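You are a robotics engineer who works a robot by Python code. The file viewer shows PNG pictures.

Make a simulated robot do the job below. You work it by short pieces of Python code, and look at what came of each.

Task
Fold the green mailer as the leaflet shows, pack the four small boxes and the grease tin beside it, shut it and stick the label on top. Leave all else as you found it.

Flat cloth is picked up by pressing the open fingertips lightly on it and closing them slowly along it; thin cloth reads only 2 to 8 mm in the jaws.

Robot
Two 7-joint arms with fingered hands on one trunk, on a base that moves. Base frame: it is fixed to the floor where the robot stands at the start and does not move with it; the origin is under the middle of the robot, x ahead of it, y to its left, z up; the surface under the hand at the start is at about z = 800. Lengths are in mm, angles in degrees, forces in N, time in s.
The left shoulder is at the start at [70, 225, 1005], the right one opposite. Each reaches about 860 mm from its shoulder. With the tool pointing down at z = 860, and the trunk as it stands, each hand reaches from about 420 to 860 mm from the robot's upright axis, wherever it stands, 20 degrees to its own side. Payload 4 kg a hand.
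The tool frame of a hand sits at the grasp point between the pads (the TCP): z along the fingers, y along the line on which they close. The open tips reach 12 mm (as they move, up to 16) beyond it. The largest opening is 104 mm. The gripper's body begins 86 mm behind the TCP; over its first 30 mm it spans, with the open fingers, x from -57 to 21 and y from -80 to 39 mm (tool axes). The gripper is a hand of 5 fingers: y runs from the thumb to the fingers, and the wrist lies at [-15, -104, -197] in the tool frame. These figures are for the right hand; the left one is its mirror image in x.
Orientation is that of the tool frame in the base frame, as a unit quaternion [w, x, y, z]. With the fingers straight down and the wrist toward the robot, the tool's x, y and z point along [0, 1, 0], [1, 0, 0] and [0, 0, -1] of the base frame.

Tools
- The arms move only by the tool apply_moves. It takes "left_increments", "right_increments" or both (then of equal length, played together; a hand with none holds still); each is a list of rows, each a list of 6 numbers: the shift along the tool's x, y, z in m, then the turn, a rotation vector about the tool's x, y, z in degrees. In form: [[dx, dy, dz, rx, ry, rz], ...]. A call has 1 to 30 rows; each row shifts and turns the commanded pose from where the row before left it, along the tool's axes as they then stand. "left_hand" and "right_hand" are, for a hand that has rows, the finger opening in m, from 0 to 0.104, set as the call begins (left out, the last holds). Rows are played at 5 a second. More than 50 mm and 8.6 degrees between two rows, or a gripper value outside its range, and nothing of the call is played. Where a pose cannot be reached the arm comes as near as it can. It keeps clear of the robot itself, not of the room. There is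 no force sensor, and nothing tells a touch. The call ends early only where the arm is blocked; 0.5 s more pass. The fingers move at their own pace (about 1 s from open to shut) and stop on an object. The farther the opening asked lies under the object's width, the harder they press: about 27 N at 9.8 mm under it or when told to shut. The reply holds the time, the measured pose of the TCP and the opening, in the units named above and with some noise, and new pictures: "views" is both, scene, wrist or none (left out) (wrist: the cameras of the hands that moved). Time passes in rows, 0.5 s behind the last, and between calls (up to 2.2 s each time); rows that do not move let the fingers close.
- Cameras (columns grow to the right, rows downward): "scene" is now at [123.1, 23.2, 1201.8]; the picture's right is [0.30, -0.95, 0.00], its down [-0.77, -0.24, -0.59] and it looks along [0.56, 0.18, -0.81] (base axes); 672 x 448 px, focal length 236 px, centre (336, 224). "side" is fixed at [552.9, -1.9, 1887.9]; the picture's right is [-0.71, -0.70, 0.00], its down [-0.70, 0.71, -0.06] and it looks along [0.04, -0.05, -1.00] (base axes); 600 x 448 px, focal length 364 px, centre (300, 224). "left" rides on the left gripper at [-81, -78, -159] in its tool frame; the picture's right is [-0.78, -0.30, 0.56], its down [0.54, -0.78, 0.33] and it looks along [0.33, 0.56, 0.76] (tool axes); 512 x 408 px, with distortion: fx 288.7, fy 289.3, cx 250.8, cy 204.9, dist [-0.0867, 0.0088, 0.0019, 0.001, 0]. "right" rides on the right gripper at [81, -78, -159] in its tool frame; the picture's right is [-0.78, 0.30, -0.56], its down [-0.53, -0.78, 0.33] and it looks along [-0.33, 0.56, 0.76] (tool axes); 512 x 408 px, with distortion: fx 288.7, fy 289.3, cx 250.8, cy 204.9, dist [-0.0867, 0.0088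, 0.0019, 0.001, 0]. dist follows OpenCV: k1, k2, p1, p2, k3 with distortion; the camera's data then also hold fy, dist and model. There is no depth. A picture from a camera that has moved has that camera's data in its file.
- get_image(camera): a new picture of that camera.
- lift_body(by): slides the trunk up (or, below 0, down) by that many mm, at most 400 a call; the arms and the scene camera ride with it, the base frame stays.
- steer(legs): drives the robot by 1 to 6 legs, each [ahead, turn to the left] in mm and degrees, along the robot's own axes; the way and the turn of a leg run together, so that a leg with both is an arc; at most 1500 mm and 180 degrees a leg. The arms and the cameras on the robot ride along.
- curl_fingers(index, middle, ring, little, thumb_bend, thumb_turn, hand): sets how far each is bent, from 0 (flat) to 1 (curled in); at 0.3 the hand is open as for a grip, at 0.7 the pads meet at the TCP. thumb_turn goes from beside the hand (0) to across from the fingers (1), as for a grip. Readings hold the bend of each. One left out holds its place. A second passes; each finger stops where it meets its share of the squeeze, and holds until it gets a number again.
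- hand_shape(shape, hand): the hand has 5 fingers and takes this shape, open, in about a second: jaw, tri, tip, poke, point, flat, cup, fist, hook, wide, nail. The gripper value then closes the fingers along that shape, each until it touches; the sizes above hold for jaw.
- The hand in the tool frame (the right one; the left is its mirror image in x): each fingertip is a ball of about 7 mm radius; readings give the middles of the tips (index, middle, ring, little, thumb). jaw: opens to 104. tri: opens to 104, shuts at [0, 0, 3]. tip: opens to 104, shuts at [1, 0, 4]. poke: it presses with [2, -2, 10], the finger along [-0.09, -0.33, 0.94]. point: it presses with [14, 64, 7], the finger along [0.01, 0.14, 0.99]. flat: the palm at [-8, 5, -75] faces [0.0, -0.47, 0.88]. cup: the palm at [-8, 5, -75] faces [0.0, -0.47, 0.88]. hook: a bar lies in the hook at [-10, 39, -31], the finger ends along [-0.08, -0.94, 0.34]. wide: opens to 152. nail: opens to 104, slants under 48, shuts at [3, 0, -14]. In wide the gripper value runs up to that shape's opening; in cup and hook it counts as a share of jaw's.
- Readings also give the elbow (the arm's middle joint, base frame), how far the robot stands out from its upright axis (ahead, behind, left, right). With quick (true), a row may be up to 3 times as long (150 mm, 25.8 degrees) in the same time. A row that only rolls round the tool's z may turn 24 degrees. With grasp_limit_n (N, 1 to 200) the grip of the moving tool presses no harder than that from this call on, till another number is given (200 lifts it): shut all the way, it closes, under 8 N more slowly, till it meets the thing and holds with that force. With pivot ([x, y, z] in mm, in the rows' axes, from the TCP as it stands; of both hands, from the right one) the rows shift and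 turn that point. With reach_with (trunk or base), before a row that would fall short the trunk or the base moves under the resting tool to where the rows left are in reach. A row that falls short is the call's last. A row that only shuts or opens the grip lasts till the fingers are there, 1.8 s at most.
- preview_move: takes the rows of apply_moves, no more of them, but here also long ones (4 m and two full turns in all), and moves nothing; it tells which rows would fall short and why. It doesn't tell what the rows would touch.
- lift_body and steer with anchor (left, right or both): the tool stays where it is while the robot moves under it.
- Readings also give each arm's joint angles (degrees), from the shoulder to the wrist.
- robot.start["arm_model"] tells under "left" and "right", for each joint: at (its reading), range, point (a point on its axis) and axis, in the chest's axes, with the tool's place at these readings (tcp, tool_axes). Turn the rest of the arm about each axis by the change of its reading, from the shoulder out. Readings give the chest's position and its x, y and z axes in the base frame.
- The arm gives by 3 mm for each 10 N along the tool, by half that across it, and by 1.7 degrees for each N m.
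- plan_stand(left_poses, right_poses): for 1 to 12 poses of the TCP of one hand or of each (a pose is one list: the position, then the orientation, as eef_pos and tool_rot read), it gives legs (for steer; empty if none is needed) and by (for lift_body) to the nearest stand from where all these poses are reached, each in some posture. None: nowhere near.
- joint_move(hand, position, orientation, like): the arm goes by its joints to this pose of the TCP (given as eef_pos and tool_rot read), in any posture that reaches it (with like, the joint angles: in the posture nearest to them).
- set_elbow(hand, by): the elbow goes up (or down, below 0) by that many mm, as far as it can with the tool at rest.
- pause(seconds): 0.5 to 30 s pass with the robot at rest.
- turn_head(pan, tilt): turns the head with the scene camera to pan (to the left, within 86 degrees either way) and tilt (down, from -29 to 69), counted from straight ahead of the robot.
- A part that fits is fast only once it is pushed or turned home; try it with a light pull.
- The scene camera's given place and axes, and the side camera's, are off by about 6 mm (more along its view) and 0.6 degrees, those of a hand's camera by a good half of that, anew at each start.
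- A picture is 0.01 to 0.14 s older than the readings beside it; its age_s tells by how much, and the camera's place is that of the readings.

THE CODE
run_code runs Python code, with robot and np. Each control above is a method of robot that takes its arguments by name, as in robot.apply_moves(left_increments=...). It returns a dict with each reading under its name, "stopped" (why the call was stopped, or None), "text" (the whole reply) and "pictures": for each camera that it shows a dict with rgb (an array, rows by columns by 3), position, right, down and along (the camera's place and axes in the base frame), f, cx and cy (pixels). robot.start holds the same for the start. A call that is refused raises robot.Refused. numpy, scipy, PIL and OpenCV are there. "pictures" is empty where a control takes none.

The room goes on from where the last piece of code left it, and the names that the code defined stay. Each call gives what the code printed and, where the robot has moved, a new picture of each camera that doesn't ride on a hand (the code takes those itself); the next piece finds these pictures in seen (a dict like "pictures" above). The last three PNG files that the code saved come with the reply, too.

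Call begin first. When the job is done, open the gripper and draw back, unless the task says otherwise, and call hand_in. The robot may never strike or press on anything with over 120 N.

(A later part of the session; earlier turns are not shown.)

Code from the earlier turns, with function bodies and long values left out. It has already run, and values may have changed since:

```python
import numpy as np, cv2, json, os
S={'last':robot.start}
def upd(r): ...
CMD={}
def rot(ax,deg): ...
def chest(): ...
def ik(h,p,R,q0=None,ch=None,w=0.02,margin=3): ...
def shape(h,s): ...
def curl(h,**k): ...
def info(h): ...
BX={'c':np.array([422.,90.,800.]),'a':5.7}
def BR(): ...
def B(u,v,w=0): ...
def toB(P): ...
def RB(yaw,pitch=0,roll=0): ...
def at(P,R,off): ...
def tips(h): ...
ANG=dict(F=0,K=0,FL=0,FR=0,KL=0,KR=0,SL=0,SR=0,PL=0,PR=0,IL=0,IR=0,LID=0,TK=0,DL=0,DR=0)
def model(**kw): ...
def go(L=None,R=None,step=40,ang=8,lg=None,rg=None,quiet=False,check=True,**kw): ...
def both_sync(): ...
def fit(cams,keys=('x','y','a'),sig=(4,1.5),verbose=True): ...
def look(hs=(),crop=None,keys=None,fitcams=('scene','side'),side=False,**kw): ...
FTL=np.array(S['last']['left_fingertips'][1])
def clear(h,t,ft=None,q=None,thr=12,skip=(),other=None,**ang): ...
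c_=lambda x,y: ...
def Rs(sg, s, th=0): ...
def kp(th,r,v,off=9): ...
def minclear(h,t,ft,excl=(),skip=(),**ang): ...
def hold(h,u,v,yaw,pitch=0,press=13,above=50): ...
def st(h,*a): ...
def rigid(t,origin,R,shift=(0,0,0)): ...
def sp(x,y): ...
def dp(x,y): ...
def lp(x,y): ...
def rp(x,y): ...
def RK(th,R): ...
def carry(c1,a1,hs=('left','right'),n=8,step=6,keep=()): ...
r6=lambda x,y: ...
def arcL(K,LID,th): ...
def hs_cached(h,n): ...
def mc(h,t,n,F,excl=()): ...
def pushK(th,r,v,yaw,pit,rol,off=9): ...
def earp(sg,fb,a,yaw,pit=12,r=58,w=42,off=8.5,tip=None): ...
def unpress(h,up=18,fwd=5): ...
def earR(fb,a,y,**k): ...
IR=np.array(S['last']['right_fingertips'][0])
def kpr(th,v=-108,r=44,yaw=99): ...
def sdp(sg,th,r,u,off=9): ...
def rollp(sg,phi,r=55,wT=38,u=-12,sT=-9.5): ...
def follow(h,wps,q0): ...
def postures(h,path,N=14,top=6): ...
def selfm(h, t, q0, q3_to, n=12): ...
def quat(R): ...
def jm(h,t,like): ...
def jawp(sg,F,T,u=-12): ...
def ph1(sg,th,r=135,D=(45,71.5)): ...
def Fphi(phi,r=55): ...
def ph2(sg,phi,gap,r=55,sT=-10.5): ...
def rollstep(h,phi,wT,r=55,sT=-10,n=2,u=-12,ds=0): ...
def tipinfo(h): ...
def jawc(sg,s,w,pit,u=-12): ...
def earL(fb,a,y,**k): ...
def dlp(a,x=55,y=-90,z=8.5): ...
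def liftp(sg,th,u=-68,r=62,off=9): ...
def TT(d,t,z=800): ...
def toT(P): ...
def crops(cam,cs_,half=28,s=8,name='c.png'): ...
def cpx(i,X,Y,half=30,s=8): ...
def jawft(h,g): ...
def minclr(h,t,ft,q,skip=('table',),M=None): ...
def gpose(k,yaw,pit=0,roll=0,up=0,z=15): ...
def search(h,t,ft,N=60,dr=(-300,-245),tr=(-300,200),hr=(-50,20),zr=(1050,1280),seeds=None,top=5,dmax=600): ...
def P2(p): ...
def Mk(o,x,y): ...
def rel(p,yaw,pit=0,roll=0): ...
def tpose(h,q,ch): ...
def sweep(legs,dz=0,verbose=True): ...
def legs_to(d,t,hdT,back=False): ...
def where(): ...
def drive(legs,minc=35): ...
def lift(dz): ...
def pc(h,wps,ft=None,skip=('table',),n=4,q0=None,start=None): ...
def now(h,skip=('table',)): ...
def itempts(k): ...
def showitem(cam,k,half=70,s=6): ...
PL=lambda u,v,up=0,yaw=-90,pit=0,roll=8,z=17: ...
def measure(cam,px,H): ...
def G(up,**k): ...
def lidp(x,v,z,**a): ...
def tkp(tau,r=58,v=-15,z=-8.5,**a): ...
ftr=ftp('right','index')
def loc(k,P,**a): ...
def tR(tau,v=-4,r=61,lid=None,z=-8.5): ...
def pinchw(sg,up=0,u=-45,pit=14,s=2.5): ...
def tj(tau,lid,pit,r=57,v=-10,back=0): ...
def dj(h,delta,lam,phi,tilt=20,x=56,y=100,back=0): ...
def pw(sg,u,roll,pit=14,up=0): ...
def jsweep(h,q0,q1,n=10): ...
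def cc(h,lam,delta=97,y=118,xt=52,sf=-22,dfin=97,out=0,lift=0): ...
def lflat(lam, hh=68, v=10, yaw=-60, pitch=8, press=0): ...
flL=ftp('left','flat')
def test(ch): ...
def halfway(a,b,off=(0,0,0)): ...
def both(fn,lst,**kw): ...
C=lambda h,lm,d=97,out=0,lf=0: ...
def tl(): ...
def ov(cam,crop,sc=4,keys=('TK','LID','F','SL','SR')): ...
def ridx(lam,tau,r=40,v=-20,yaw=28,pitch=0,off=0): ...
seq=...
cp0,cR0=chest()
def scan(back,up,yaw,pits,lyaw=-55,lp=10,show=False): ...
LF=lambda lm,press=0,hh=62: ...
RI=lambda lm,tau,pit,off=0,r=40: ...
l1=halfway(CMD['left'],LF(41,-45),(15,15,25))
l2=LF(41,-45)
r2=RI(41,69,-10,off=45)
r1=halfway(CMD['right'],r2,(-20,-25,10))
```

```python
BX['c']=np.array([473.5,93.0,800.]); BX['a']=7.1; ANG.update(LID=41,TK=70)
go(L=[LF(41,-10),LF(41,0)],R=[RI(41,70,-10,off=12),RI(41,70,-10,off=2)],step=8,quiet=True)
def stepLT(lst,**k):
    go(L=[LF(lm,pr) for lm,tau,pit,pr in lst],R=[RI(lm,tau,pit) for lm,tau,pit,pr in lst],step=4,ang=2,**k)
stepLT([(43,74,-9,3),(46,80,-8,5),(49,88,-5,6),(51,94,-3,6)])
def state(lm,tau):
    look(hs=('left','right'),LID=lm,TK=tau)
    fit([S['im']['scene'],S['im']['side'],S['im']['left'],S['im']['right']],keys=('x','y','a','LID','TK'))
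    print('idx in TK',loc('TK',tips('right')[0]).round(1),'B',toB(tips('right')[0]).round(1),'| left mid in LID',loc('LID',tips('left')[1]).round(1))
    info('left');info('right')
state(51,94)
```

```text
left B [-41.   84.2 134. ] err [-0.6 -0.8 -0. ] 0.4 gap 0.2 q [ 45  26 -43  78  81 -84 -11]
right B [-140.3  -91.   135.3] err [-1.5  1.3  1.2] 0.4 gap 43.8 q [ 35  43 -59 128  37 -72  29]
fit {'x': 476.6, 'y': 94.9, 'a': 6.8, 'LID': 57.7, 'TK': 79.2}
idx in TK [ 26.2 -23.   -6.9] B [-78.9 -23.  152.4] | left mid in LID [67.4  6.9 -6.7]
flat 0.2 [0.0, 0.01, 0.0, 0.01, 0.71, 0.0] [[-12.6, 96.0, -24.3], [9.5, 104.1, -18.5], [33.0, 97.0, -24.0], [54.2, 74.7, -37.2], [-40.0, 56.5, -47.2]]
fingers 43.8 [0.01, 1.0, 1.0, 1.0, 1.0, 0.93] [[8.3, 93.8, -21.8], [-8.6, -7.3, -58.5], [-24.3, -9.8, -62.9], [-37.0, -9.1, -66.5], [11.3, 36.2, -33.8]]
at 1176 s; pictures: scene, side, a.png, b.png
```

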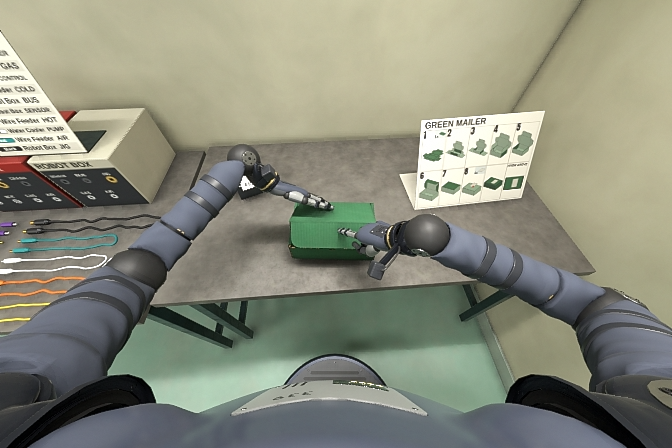

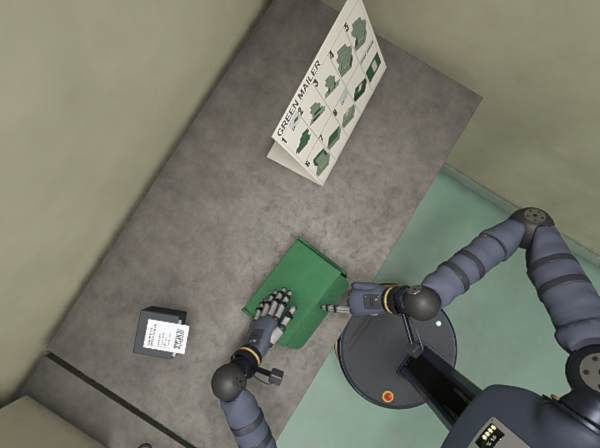

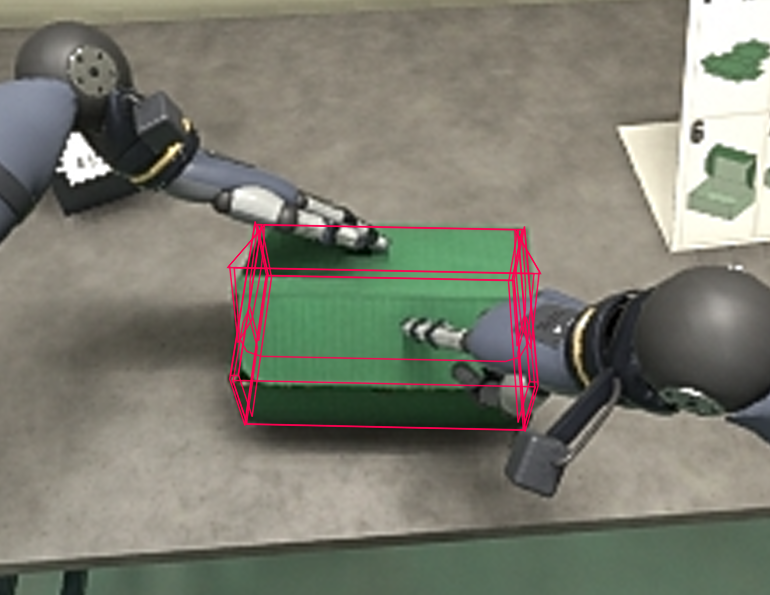

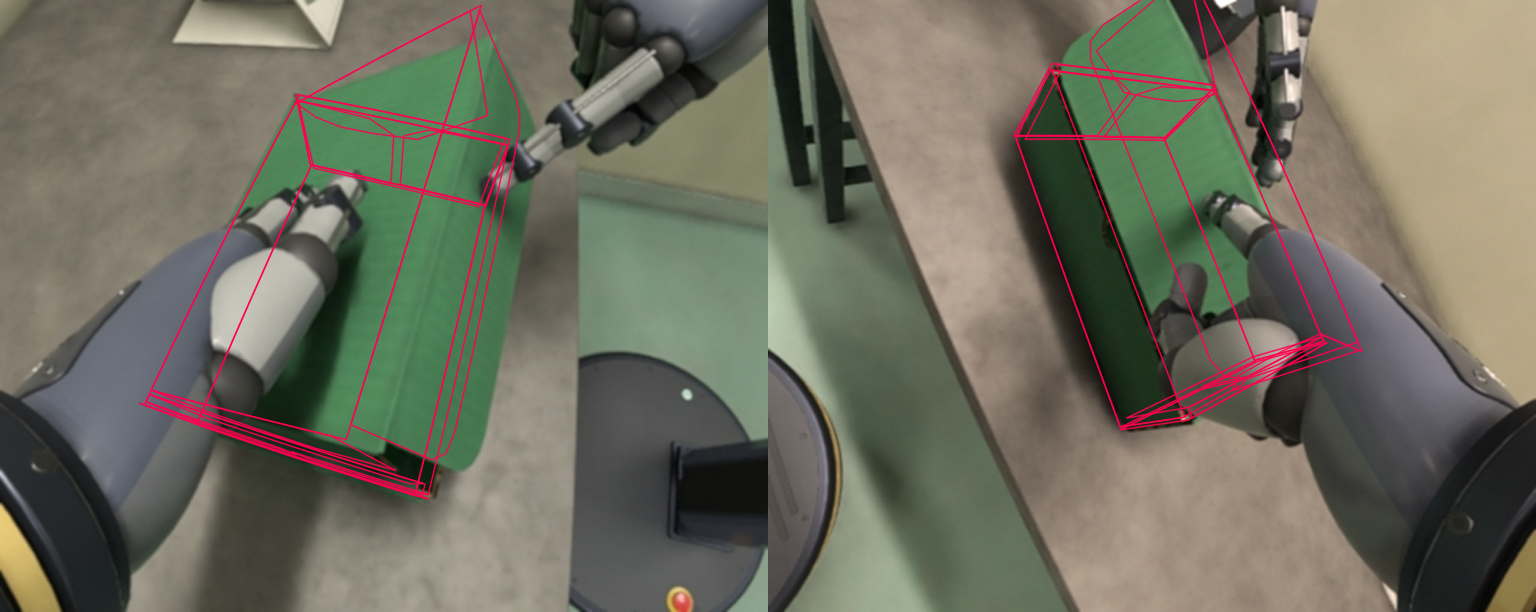

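```python
BX['c']=np.array([475.0,94.0,800.]); BX['a']=6.9
go(L=[LF(51,5),LF(51,4)],R=[RI(57,72,-3,off=6,r=28),RI(56,71,0,off=8,r=50)],step=6,ang=3,quiet=True)
go(R=[RI(56,tau,pit,r=50) for tau,pit in ((72,0),(80,2),(88,4),(94,6))],step=4,ang=2)
state(56,92)
```

```text
right B [-146.3  -89.4   98.1] err [-0.2 -0.1  1.8] 0.4 gap 46.8 q [ 25  47 -60 128  23 -57  31]
fit {'x': 476.2, 'y': 94.5, 'a': 6.9, 'LID': 58.7, 'TK': 87.3}
idx in TK [ 40.4 -17.2  -6. ] B [-84.7 -17.2 134.1] | left mid in LID [ 63.6   8.7 -10.6]
flat 0.2 [0.0, 0.0, 0.0, 0.01, 0.71, 0.0] [[-12.6, 96.0, -24.3], [11.1, 105.3, -18.0], [33.0, 97.0, -24.0], [54.2, 74.7, -37.2], [-40.0, 56.5, -47.2]]
fingers 46.8 [0.0, 1.0, 1.0, 1.0, 1.0, 0.93] [[11.1, 98.5, -25.6], [-8.6, -7.3, -58.5], [-24.3, -9.8, -62.9], [-37.0, -9.1, -66.5], [11.3, 36.2, -33.8]]
at 1181 s; pictures: scene, side, a.png, b.png
```

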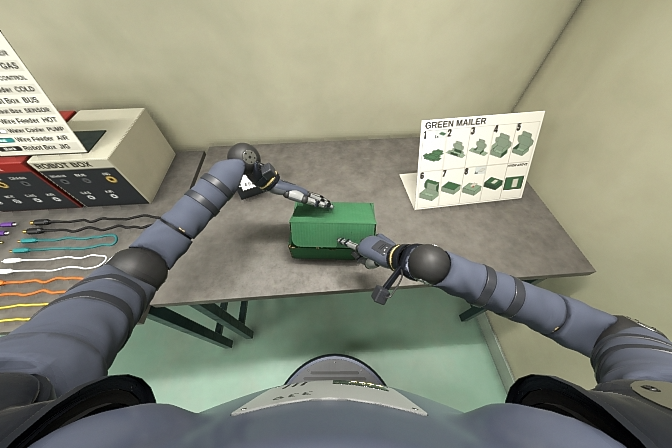

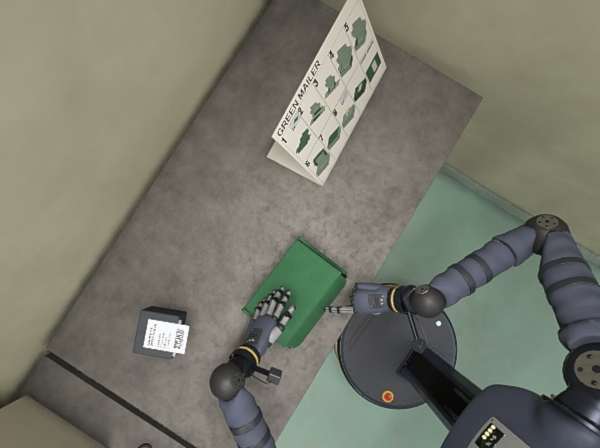

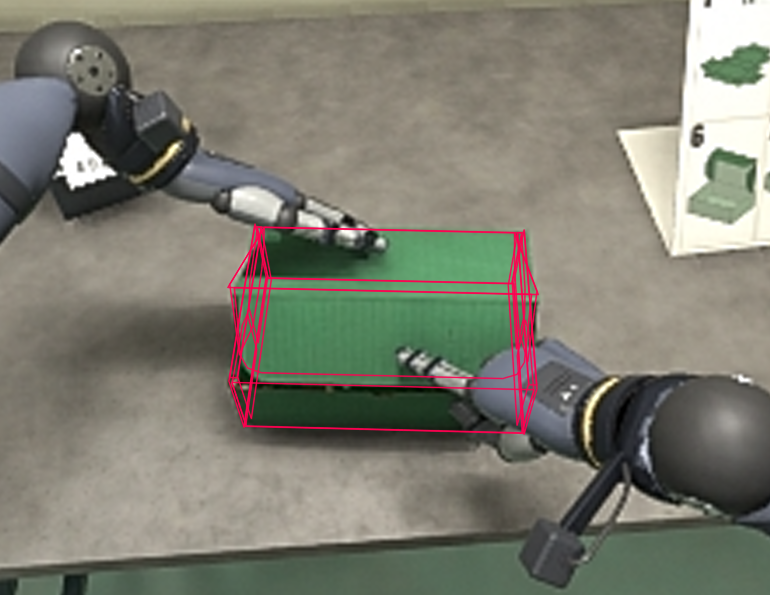

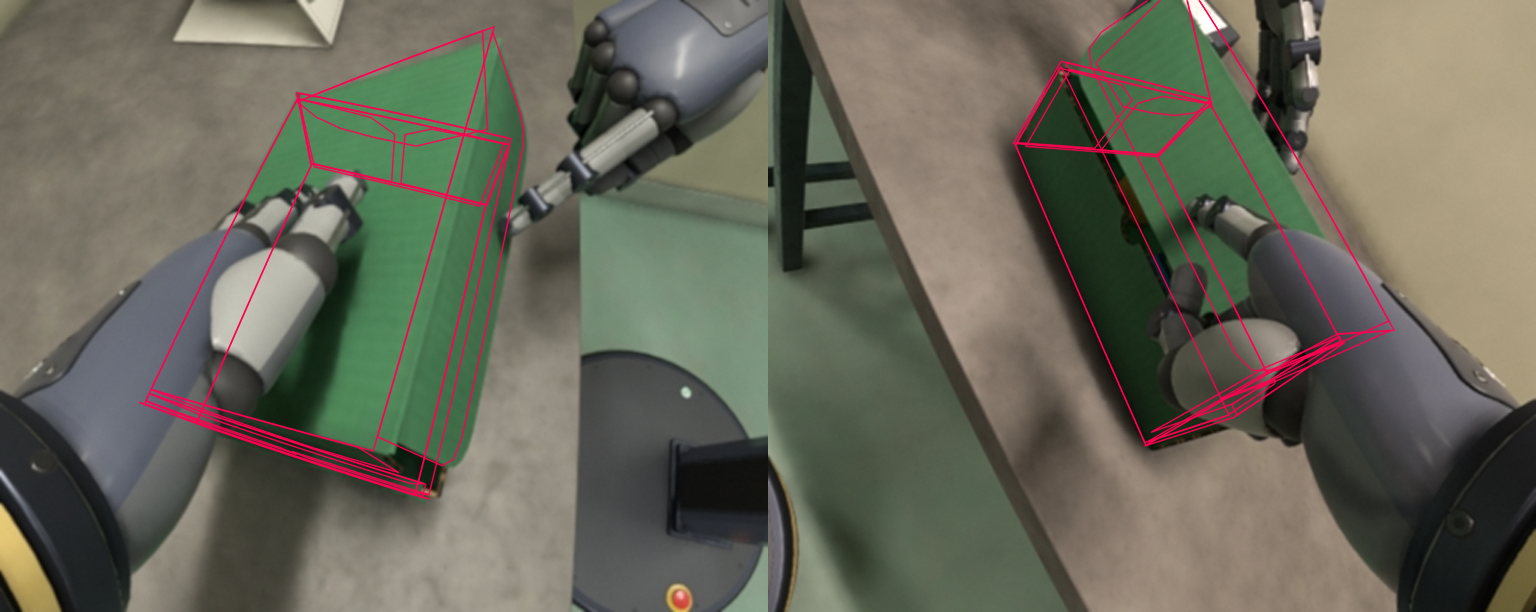

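```python
BX['c']=np.array([475.6,94.3,800.]); BX['a']=6.9
tipR=lambda u,w,pit=8,v=-18: at(B(u,v,w),RB(42,pit),IR)
print(toB(CMD['right'][0]+CMD['right'][1]@IR))
go(L=[LF(51,5.5)]*3,R=[tipR(-83,130,6),tipR(-80,128,7),tipR(-77,127,8)],step=3,ang=2)
state(59,100)
```

```text
[-85.9 -18.2 131.7]
left B [-41.2  82.6 135.4] err [-1.1 -2.4  1. ] 0.5 gap 0.2 q [ 45  26 -43  77  81 -85 -12]
right B [-135.9  -90.3   88.2] err [ 0.9 -1.9 -0.3] 0.5 gap 49.1 q [ 24  47 -60 125  22 -52  31]
fit {'x': 482.8, 'y': 94.3, 'a': 7.4, 'LID': 58.4, 'TK': 86.1}
idx in TK [ 41.6 -13.7  -2.7] B [-83.  -13.7 132.8] | left mid in LID [68.3  6.3 -9. ]
flat 0.2 [0.0, 0.0, 0.0, 0.01, 0.71, 0.0] [[-12.6, 96.0, -24.3], [10.7, 107.0, -20.4], [33.0, 97.0, -24.0], [54.2, 74.7, -37.2], [-40.0, 56.5, -47.2]]
fingers 49.1 [0.0, 1.0, 1.0, 1.0, 1.0, 0.93] [[14.9, 100.6, -30.4], [-8.6, -7.3, -58.5], [-24.3, -9.8, -62.9], [-37.0, -9.1, -66.5], [11.3, 36.2, -33.8]]
at 1183 s; pictures: scene, side, a.png, b.png
```

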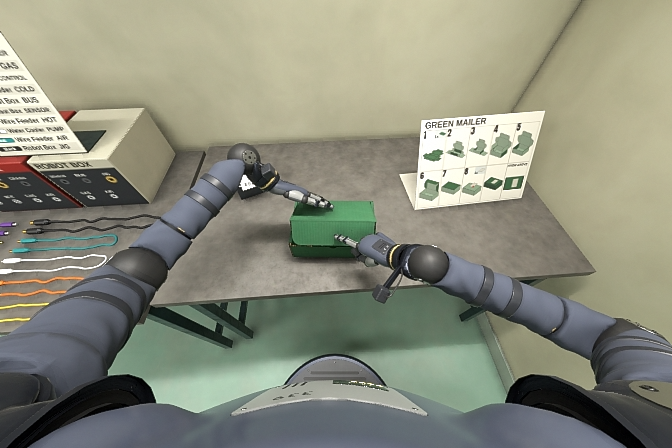

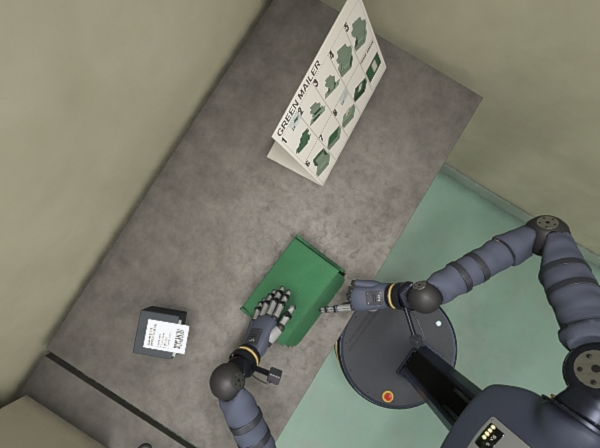

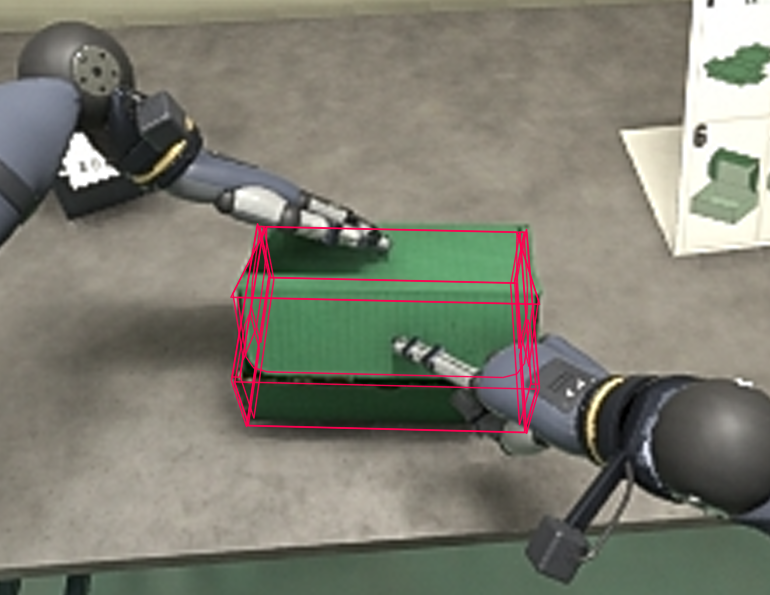

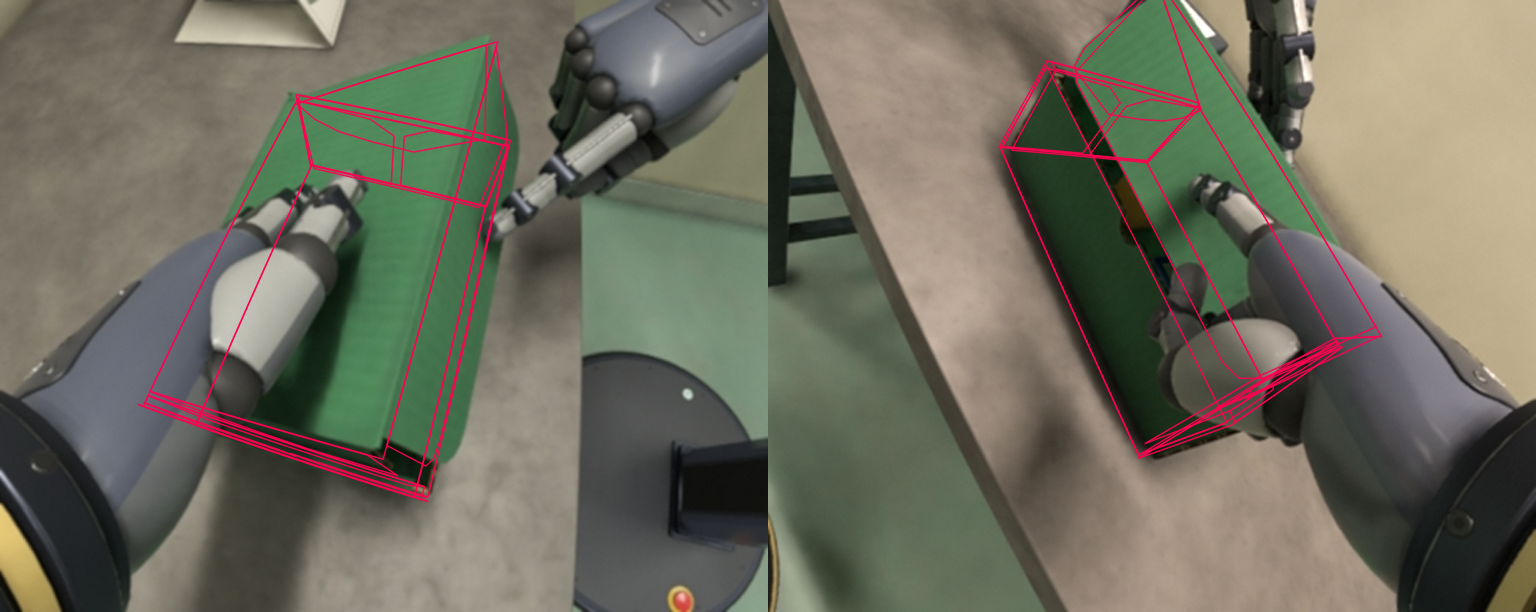

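```python
print(BX,ANG)
def LH(lm,press=0,eps=12,hh=14,v=0,yaw=-42,pitch=2):
    al=90-(lm+ANG['K']-90)
    R=rot(BR()[:,1],al+eps)@RB(yaw,pitch)
    return at(lidp(hh,v,-8+press,LID=lm),R,FTL)
flL=np.array(S['last']['left_fingertips'])
ql=np.array(S['last']['left_joint angles'])
for eps,yaw,pit in ((12,-42,2),(8,-42,6),(5,-55,5),(-12,-42,2),(-20,-42,2),(-12,-55,5)):
    t=LH(58.5,0,eps,yaw=yaw,pitch=pit)
    q,e,_=ik('left',t[0],t[1],ql)
    print(eps,yaw,pit,q.round(),round(e,1),[loc('LID',t[0]+t[1]@f)[[0,2]].round().tolist() for f in flL],clear('left',t,flL,q,thr=10,other=None))
```

```text
{'c': array([482.8,  94.3, 800. ]), 'a': 7.351859015188074} {'F': 89.5, 'K': 91, 'FL': 90, 'FR': 90, 'KL': 90, 'KR': 90, 'SL': 90, 'SR': 90, 'PL': 90, 'PR': 90, 'IL': 90, 'IR': 90, 'LID': 58.368055944399316, 'TK': 86.11635388495016, 'DL': 89, 'DR': 89}
12 -42 2 [ 58.  14. -50.  55.  74. -92.  -3.] 0.0 [[36.0, -17.0], [13.0, -9.0], [6.0, -11.0], [6.0, -23.0], [79.0, -48.0]] K:ringT+4,middleT+8 LID:middleT+1,ringT+2,indexT+9
8 -42 6 [ 52.  18. -49.  67.  72. -85.  -0.] 0.0 [[37.0, -15.0], [14.0, -9.0], [6.0, -11.0], [8.0, -22.0], [83.0, -40.0]] K:ringT+4,middleT+8 LID:middleT+1,ringT+2,indexT+7
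5 -55 5 [ 54.  17. -47.  56.  78. -85. -21.] 0.0 [[39.0, -14.0], [14.0, -9.0], [1.0, -11.0], [-4.0, -22.0], [83.0, -37.0]] K:ringT+2,middleT+8 LID:middleT+1,ringT+2,indexT+6
-12 -42 2 [ 44.  24. -49.  84.  58. -75.   1.] 0.0 [[38.0, -8.0], [14.0, -9.0], [7.0, -14.0], [13.0, -26.0], [90.0, -19.0]] K:ringT+7,middleT+8 LID:indexT-1,middleT+1,ringT+5
-20 -42 2 [ 39.  25. -48.  90.  51. -69.   1.] 0.0 [[38.0, -4.0], [14.0, -9.0], [8.0, -15.0], [15.0, -26.0], [90.0, -8.0]] K:middleT+8,ringT+8 LID:indexT-4,thumbT-1,thumbM+0
-12 -55 5 [ 44.  24. -46.  75.  70. -72. -21.] 0.0 [[40.0, -7.0], [14.0, -9.0], [3.0, -14.0], [1.0, -26.0], [89.0, -16.0]] K:ringT+6,middleT+8 LID:indexT-2,middleT+1,ringT+6
at 1183 s; pictures: none, as the robot has not moved
```

```python
BX['c']=np.array([481.8,94.0,800.]); BX['a']=7.3
LH2=lambda press,eps=8,lm=58.5: LH(lm,press,eps,hh=15,v=-5,yaw=-45,pitch=5)
pL,RL=CMD['left']; nrm=-model()['LID'][0][:3,2]
go(L=[(pL+nrm*12,RL),LH2(-12)],step=10,ang=5,quiet=True)
go(L=[LH2(-2),LH2(6)],step=3,ang=3)
state(58.5,86)
print([loc('LID',p)[[0,2]].round().tolist() for p in tips('left')])
```

```text
left B [ -8.8  61.5 125.5] err [1.5 0.2 5.2] 2.0 gap 0.2 q [ 52  19 -49  66  74 -84  -4]
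fit {'x': 495.2, 'y': 95.6, 'a': 8.9, 'LID': 63.2, 'TK': 69.7}
idx in TK [ 40.5 -11.1  -6.2] B [-97.1 -11.1 129.8] | left mid in LID [27.7 -7.3 -8.2]
flat 0.2 [0.0, 0.0, 0.0, 0.01, 0.71, 0.0] [[-12.6, 96.0, -24.3], [9.6, 107.8, -20.9], [32.0, 98.2, -23.9], [54.2, 74.7, -37.2], [-40.0, 56.5, -47.2]]
fingers 47.0 [0.0, 1.0, 1.0, 1.0, 1.0, 0.93] [[13.7, 98.6, -25.6], [-8.6, -7.3, -58.5], [-24.3, -9.8, -62.9], [-37.0, -9.1, -66.5], [11.3, 36.2, -33.8]]
[[51.0, -15.0], [28.0, -8.0], [18.0, -8.0], [17.0, -19.0], [95.0, -44.0]]
at 1187 s; pictures: scene, side, a.png, b.png
```

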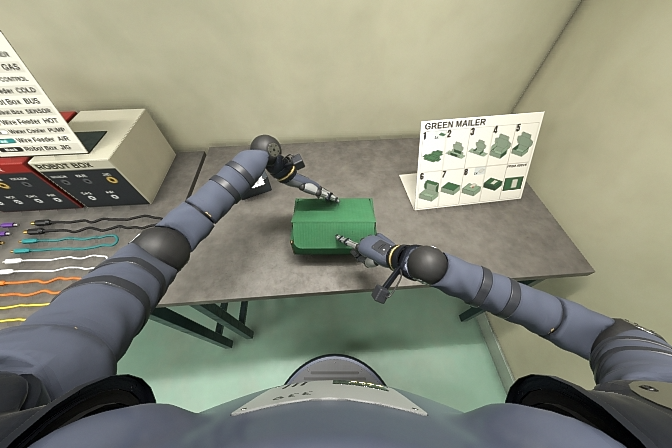

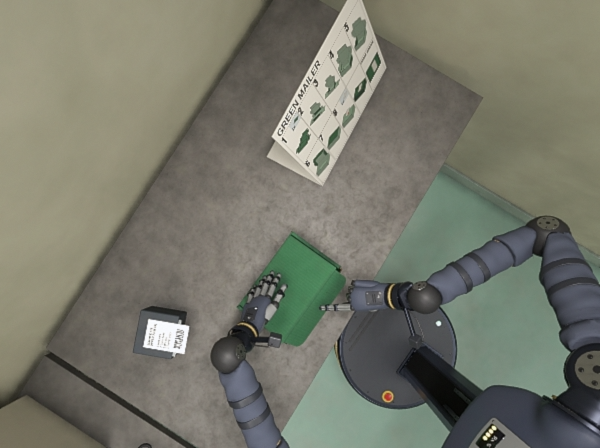

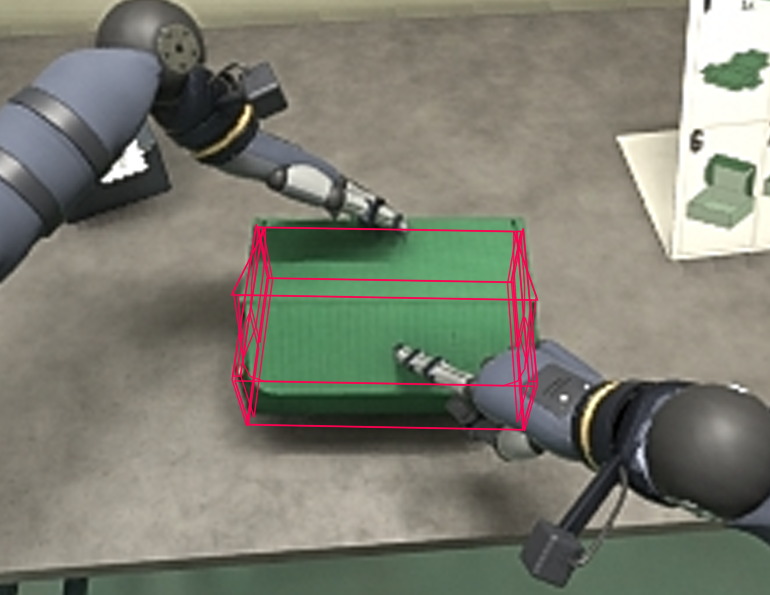

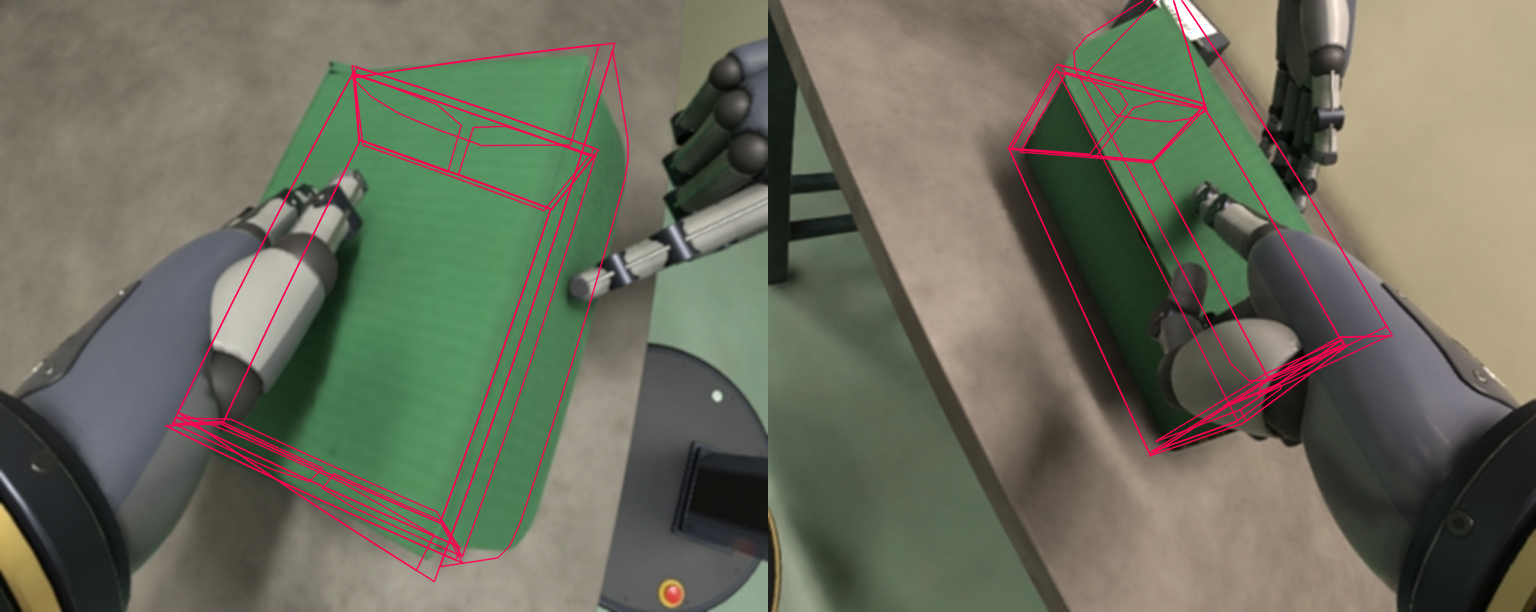

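```python
pR,RR=CMD['right']; pL,RL=CMD['left']
nT=-model()['TK'][0][:3,2]; nrm=-model()['LID'][0][:3,2]
go(R=[(pR+nT*14+np.array([0,0,8]),RR),(pR+nT*28+np.array([0,0,22]),RR)],step=10,quiet=True)
go(L=[(pL+nrm*8,RL),(pL+nrm*24,RL)],step=5)
state(53,71)
look(hs=('left','right'))
```

```text
left B [-12.8  61.4 140.4] err [-1.3 -0.7 -1.5] 0.3 gap 0.2 q [ 55  17 -49  63  75 -87  -4]
fit {'x': 490.4, 'y': 94.9, 'a': 9.8, 'LID': 53.8, 'TK': 70.3}
idx in TK [ 52.7 -13.3 -31.5] B [-111.3  -13.3  172. ] | left mid in LID [ 27.   -6.5 -16.2]
flat 0.2 [0.0, 0.01, 0.0, 0.01, 0.71, 0.0] [[-12.6, 96.0, -24.3], [11.3, 104.8, -18.0], [32.8, 98.4, -24.6], [54.2, 74.7, -37.2], [-40.0, 56.5, -47.2]]
fingers 45.6 [0.0, 1.0, 1.0, 1.0, 1.0, 0.93] [[10.5, 95.8, -25.8], [-8.6, -7.3, -58.5], [-24.3, -9.8, -62.9], [-37.0, -9.1, -66.5], [11.3, 36.2, -33.8]]
at 1191 s; pictures: scene, side, a.png, b.png
```

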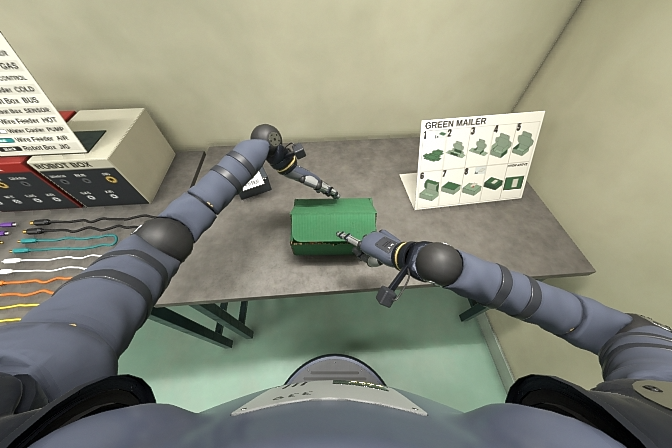

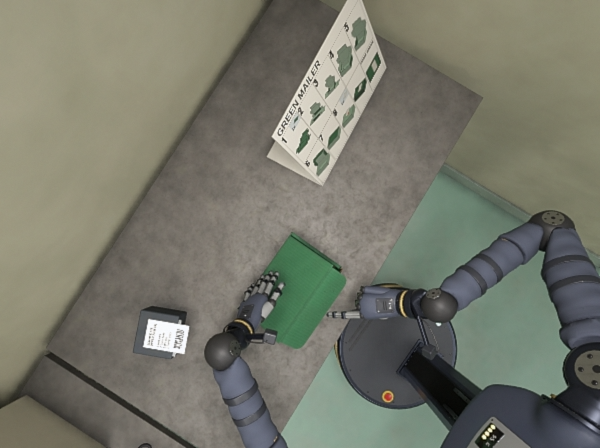

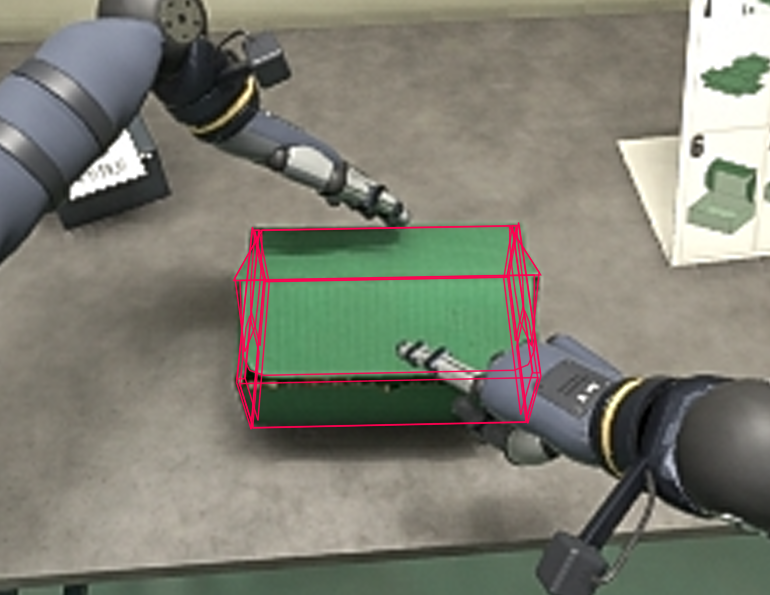

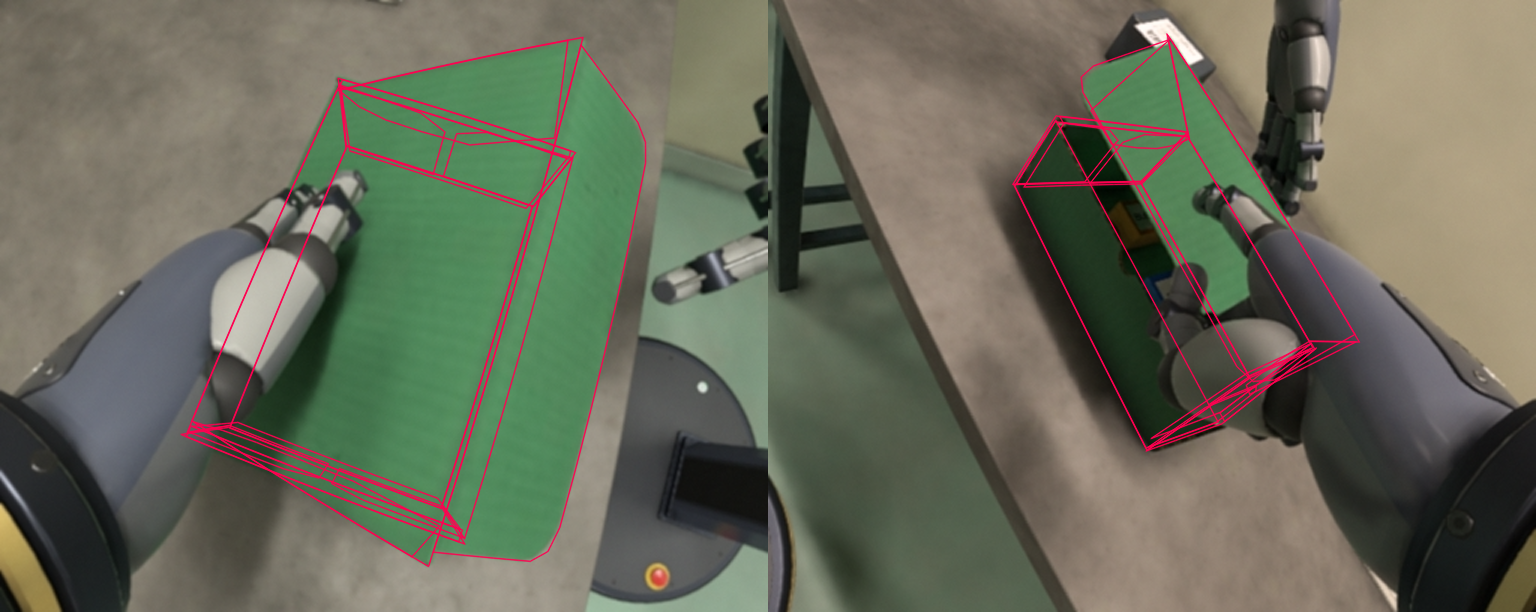

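```python
def LA(down,eps=4,lm=54,hh=13):
    p,R=LH(lm,0,eps,hh=hh,v=-2,yaw=-45,pitch=6)
    return (p-np.array([0,0,down]),R)
print(ik('left',*LA(0),np.array(S['last']['left_joint angles'])))
go(L=[LA(-14)],step=8,ang=4,quiet=True)
go(L=[LA(-3),LA(8)],step=3,ang=3)
state(55,70.3)
print([loc('LID',p)[[0,2]].round().tolist() for p in tips('left')])
```

```text
(array([ 53.4,  17.6, -48.9,  62.6,  73.9, -84.1,  -3.5]), 0.00018726437594753545, 0.00017461772573567716)
left B [ -4.3  62.1 119.1] err [ 0.7 -1.8  3.1] 1.4 gap 0.2 q [ 52  18 -48  63  74 -83  -4]
fit {'x': 491.1, 'y': 94.8, 'a': 9.8, 'LID': 53.7, 'TK': 70.4}
idx in TK [ 54.  -12.9 -32.2] B [-112.6  -12.9  172. ] | left mid in LID [11.6 -5.1 -9.1]
flat 0.2 [0.0, 0.0, 0.0, 0.01, 0.71, 0.0] [[-12.6, 96.0, -24.3], [8.7, 107.3, -21.6], [31.9, 98.0, -25.2], [54.2, 74.7, -37.2], [-40.0, 56.5, -47.2]]
fingers 45.6 [0.0, 1.0, 1.0, 1.0, 1.0, 0.93] [[10.5, 95.8, -25.8], [-8.6, -7.3, -58.5], [-24.3, -9.8, -62.9], [-37.0, -9.1, -66.5], [11.3, 36.2, -33.8]]
[[35.0, -12.0], [12.0, -9.0], [2.0, -11.0], [3.0, -20.0], [83.0, -33.0]]
at 1193 s; pictures: scene, side, a.png, b.png
```

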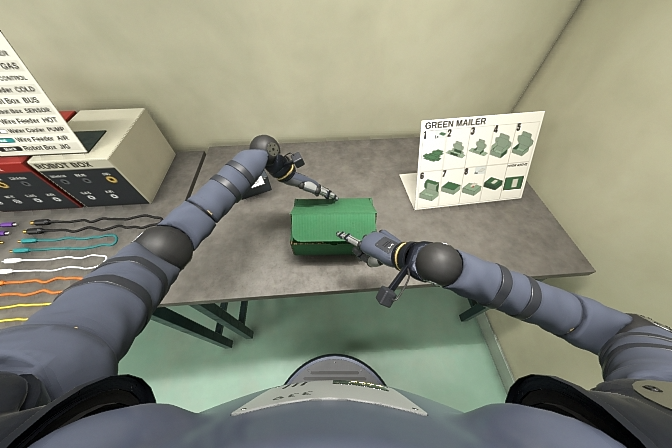

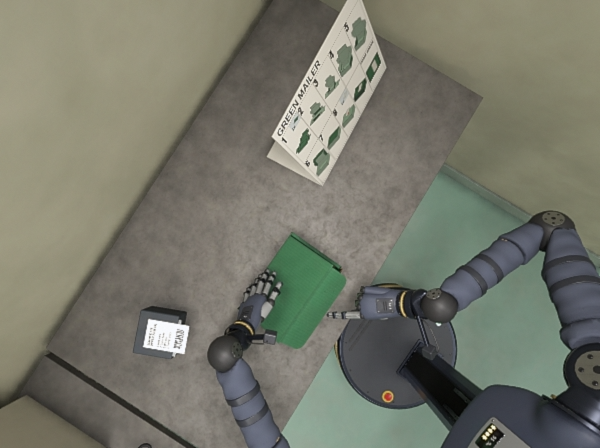

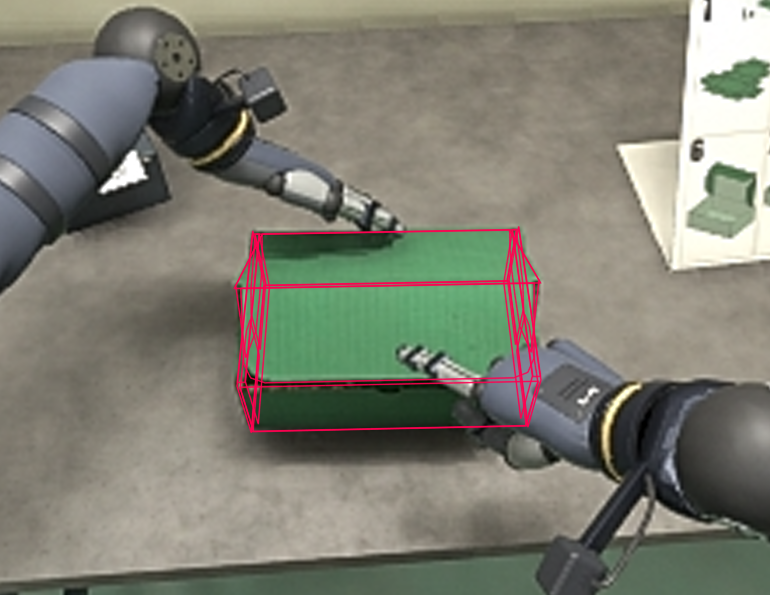

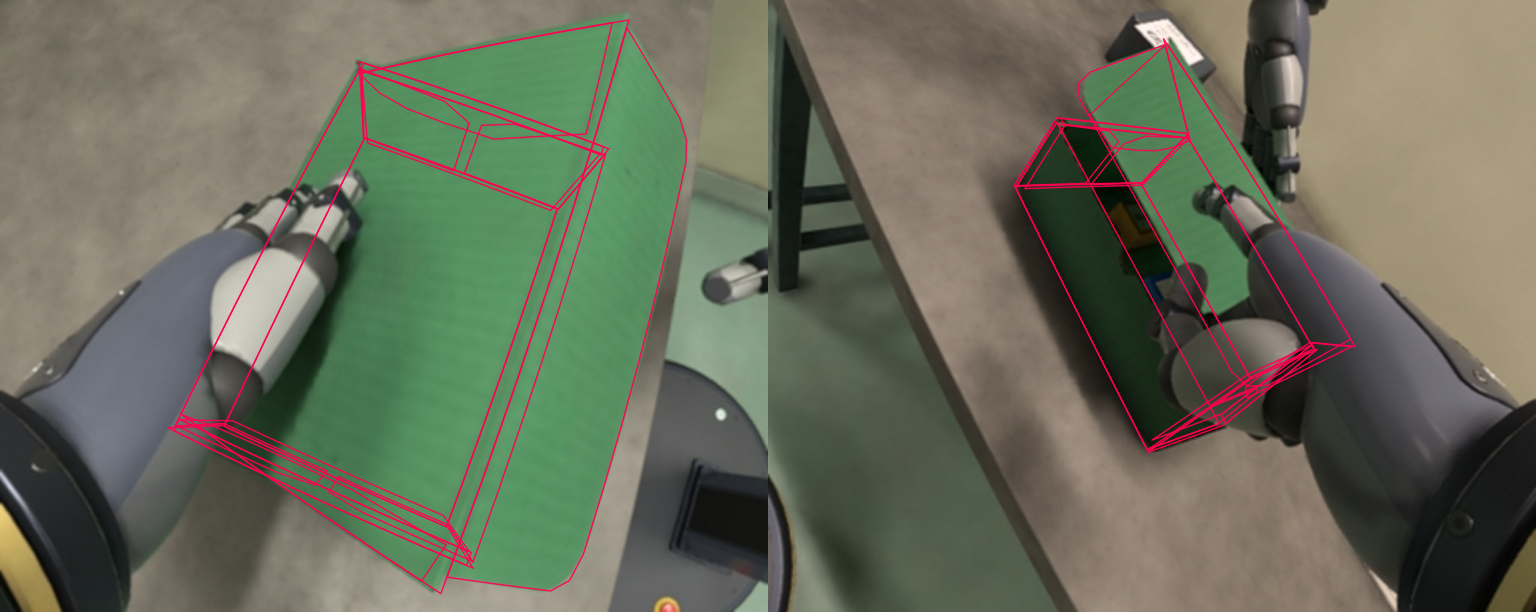

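```python
BX['c']=np.array([490.7,94.8,800.]); BX['a']=9.8
RI2=lambda lm,tau,pit,off=0,r=54: ridx(lm,tau,r=r,v=-8,yaw=33,pitch=pit,off=off)
go(L=[LA(15,eps=10)],step=3,ang=3)
go(R=[RI2(54,70,-8,off=14),RI2(54,70,-8,off=1)],step=8,ang=4,quiet=True)
go(R=[RI2(54,tau,pit) for tau,pit in ((78,-7),(86,-4),(93,0),(100,3))],step=4,ang=2)
state(56,94)
print([loc('LID',p)[[0,2]].round().tolist() for p in tips('left')])
```

```text
left B [  0.6  61.9 122.6] err [ 2.3 -2.   5.2] 2.7 gap 0.2 q [ 55  15 -48  54  76 -86  -7]
right B [-155.   -69.9  102.1] err [-1.3 -0.1  1.9] 0.7 gap 41.4 q [ 27  41 -60 126  21 -66  36]
fit {'x': 489.9, 'y': 95.6, 'a': 9.7, 'LID': 61.2, 'TK': 91.8}
idx in TK [ 38.6 -14.7  -6.1] B [-83.5 -14.7 126.3] | left mid in LID [ 4.9 -4.2 -8.5]
flat 0.2 [0.0, 0.0, 0.0, 0.01, 0.71, 0.0] [[-12.6, 96.0, -24.3], [11.7, 105.9, -19.5], [33.9, 97.7, -25.1], [54.2, 74.7, -37.2], [-40.0, 56.5, -47.2]]
fingers 41.4 [0.06, 1.0, 1.0, 1.0, 1.0, 0.93] [[7.8, 91.4, -18.7], [-8.6, -7.3, -58.5], [-24.3, -9.8, -62.9], [-37.0, -9.1, -66.5], [11.3, 36.2, -33.8]]
[[28.0, -19.0], [5.0, -8.0], [-6.0, -10.0], [-6.0, -19.0], [70.0, -49.0]]
at 1200 s; pictures: scene, side, a.png, b.png
```

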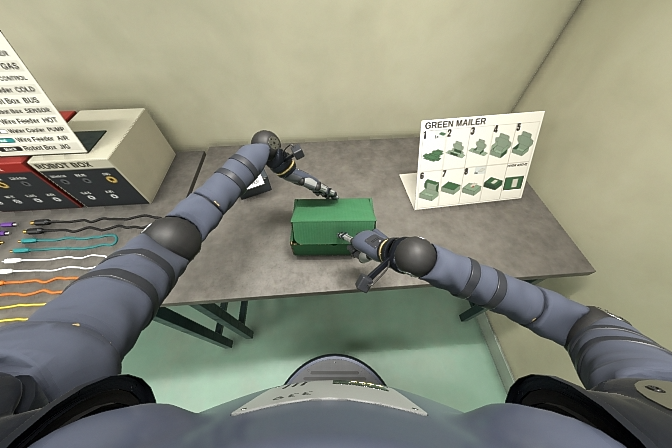

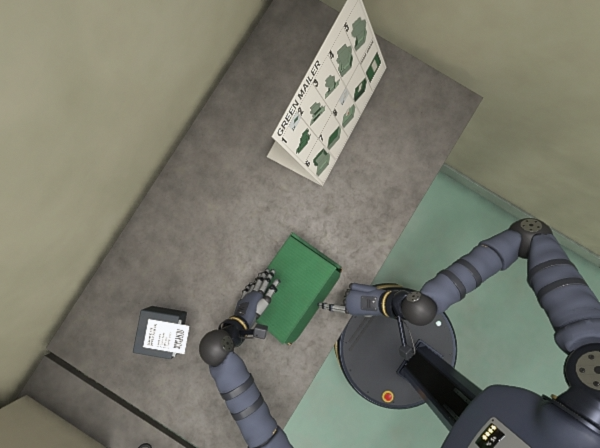

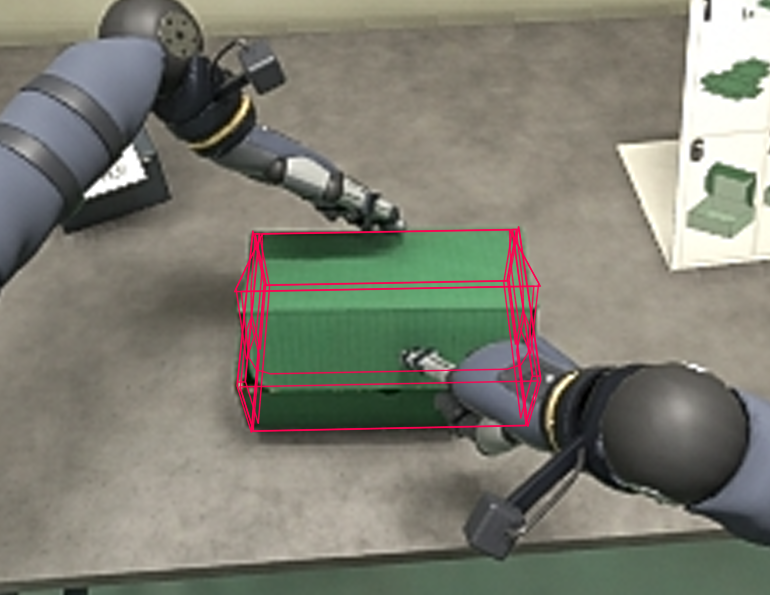

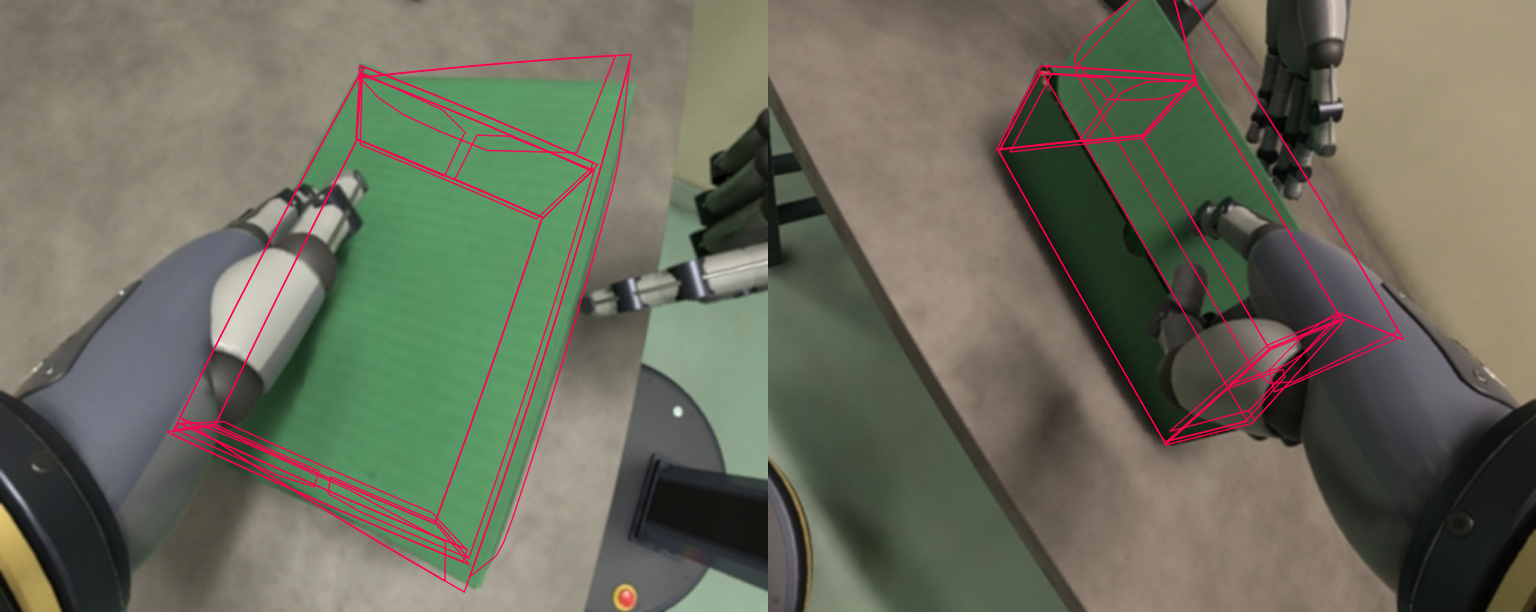

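```python
def mvtip(du,dw,dp=0,n=3):
    p,R=CMD['right']; off=np.array(S['last']['right_fingertips'][0]); T=p+R@off
    out=[]
    for s in np.linspace(0,1,n+1)[1:]:
        R2=R@rot((1,0,0),0) if dp==0 else rot(R[:,0],dp*s*SGN)@R
        out.append((T+BR()@np.array([du*s,0,dw*s])-R2@off,R2))
    return out
SGN=1 if np.allclose(rot(RB(33,0)[:,0],5)@RB(33,0),RB(33,5),atol=1e-3) else -1
print(SGN)
go(R=mvtip(7,0,6),step=2.5,ang=2)
state(61,99)
def edge():
    e=toB(tkp(ANG['TK'],r=74.5,v=0,z=0)); print('edge',e.round(1),'radius',np.hypot(e[0]-83,e[2]-82.4).round(1))
edge()
```

```text
-1
right B [-146.1  -69.    92.7] err [-2.6  0.4  1.8] 1.4 gap 45.1 q [ 23  43 -60 125  14 -57  37]
fit {'x': 488.2, 'y': 94.6, 'a': 10.0, 'LID': 60.3, 'TK': 98.5}
idx in TK [30.7 -7.7 -5.6] B [-75.8  -7.7 133.9] | left mid in LID [ 4.7 -4.8 -8.3]
flat 0.2 [0.0, 0.0, 0.0, 0.01, 0.71, 0.0] [[-12.6, 96.0, -24.3], [11.2, 105.8, -20.4], [32.4, 98.1, -24.3], [54.2, 74.7, -37.2], [-40.0, 56.5, -47.2]]
fingers 45.1 [0.01, 1.0, 1.0, 1.0, 1.0, 0.93] [[11.1, 96.2, -25.3], [-8.6, -7.3, -58.5], [-24.3, -9.8, -62.9], [-37.0, -9.1, -66.5], [11.3, 36.2, -33.8]]
edge [-85.6   0.   90.8] radius 168.9
at 1202 s; pictures: scene, side, a.png, b.png
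```

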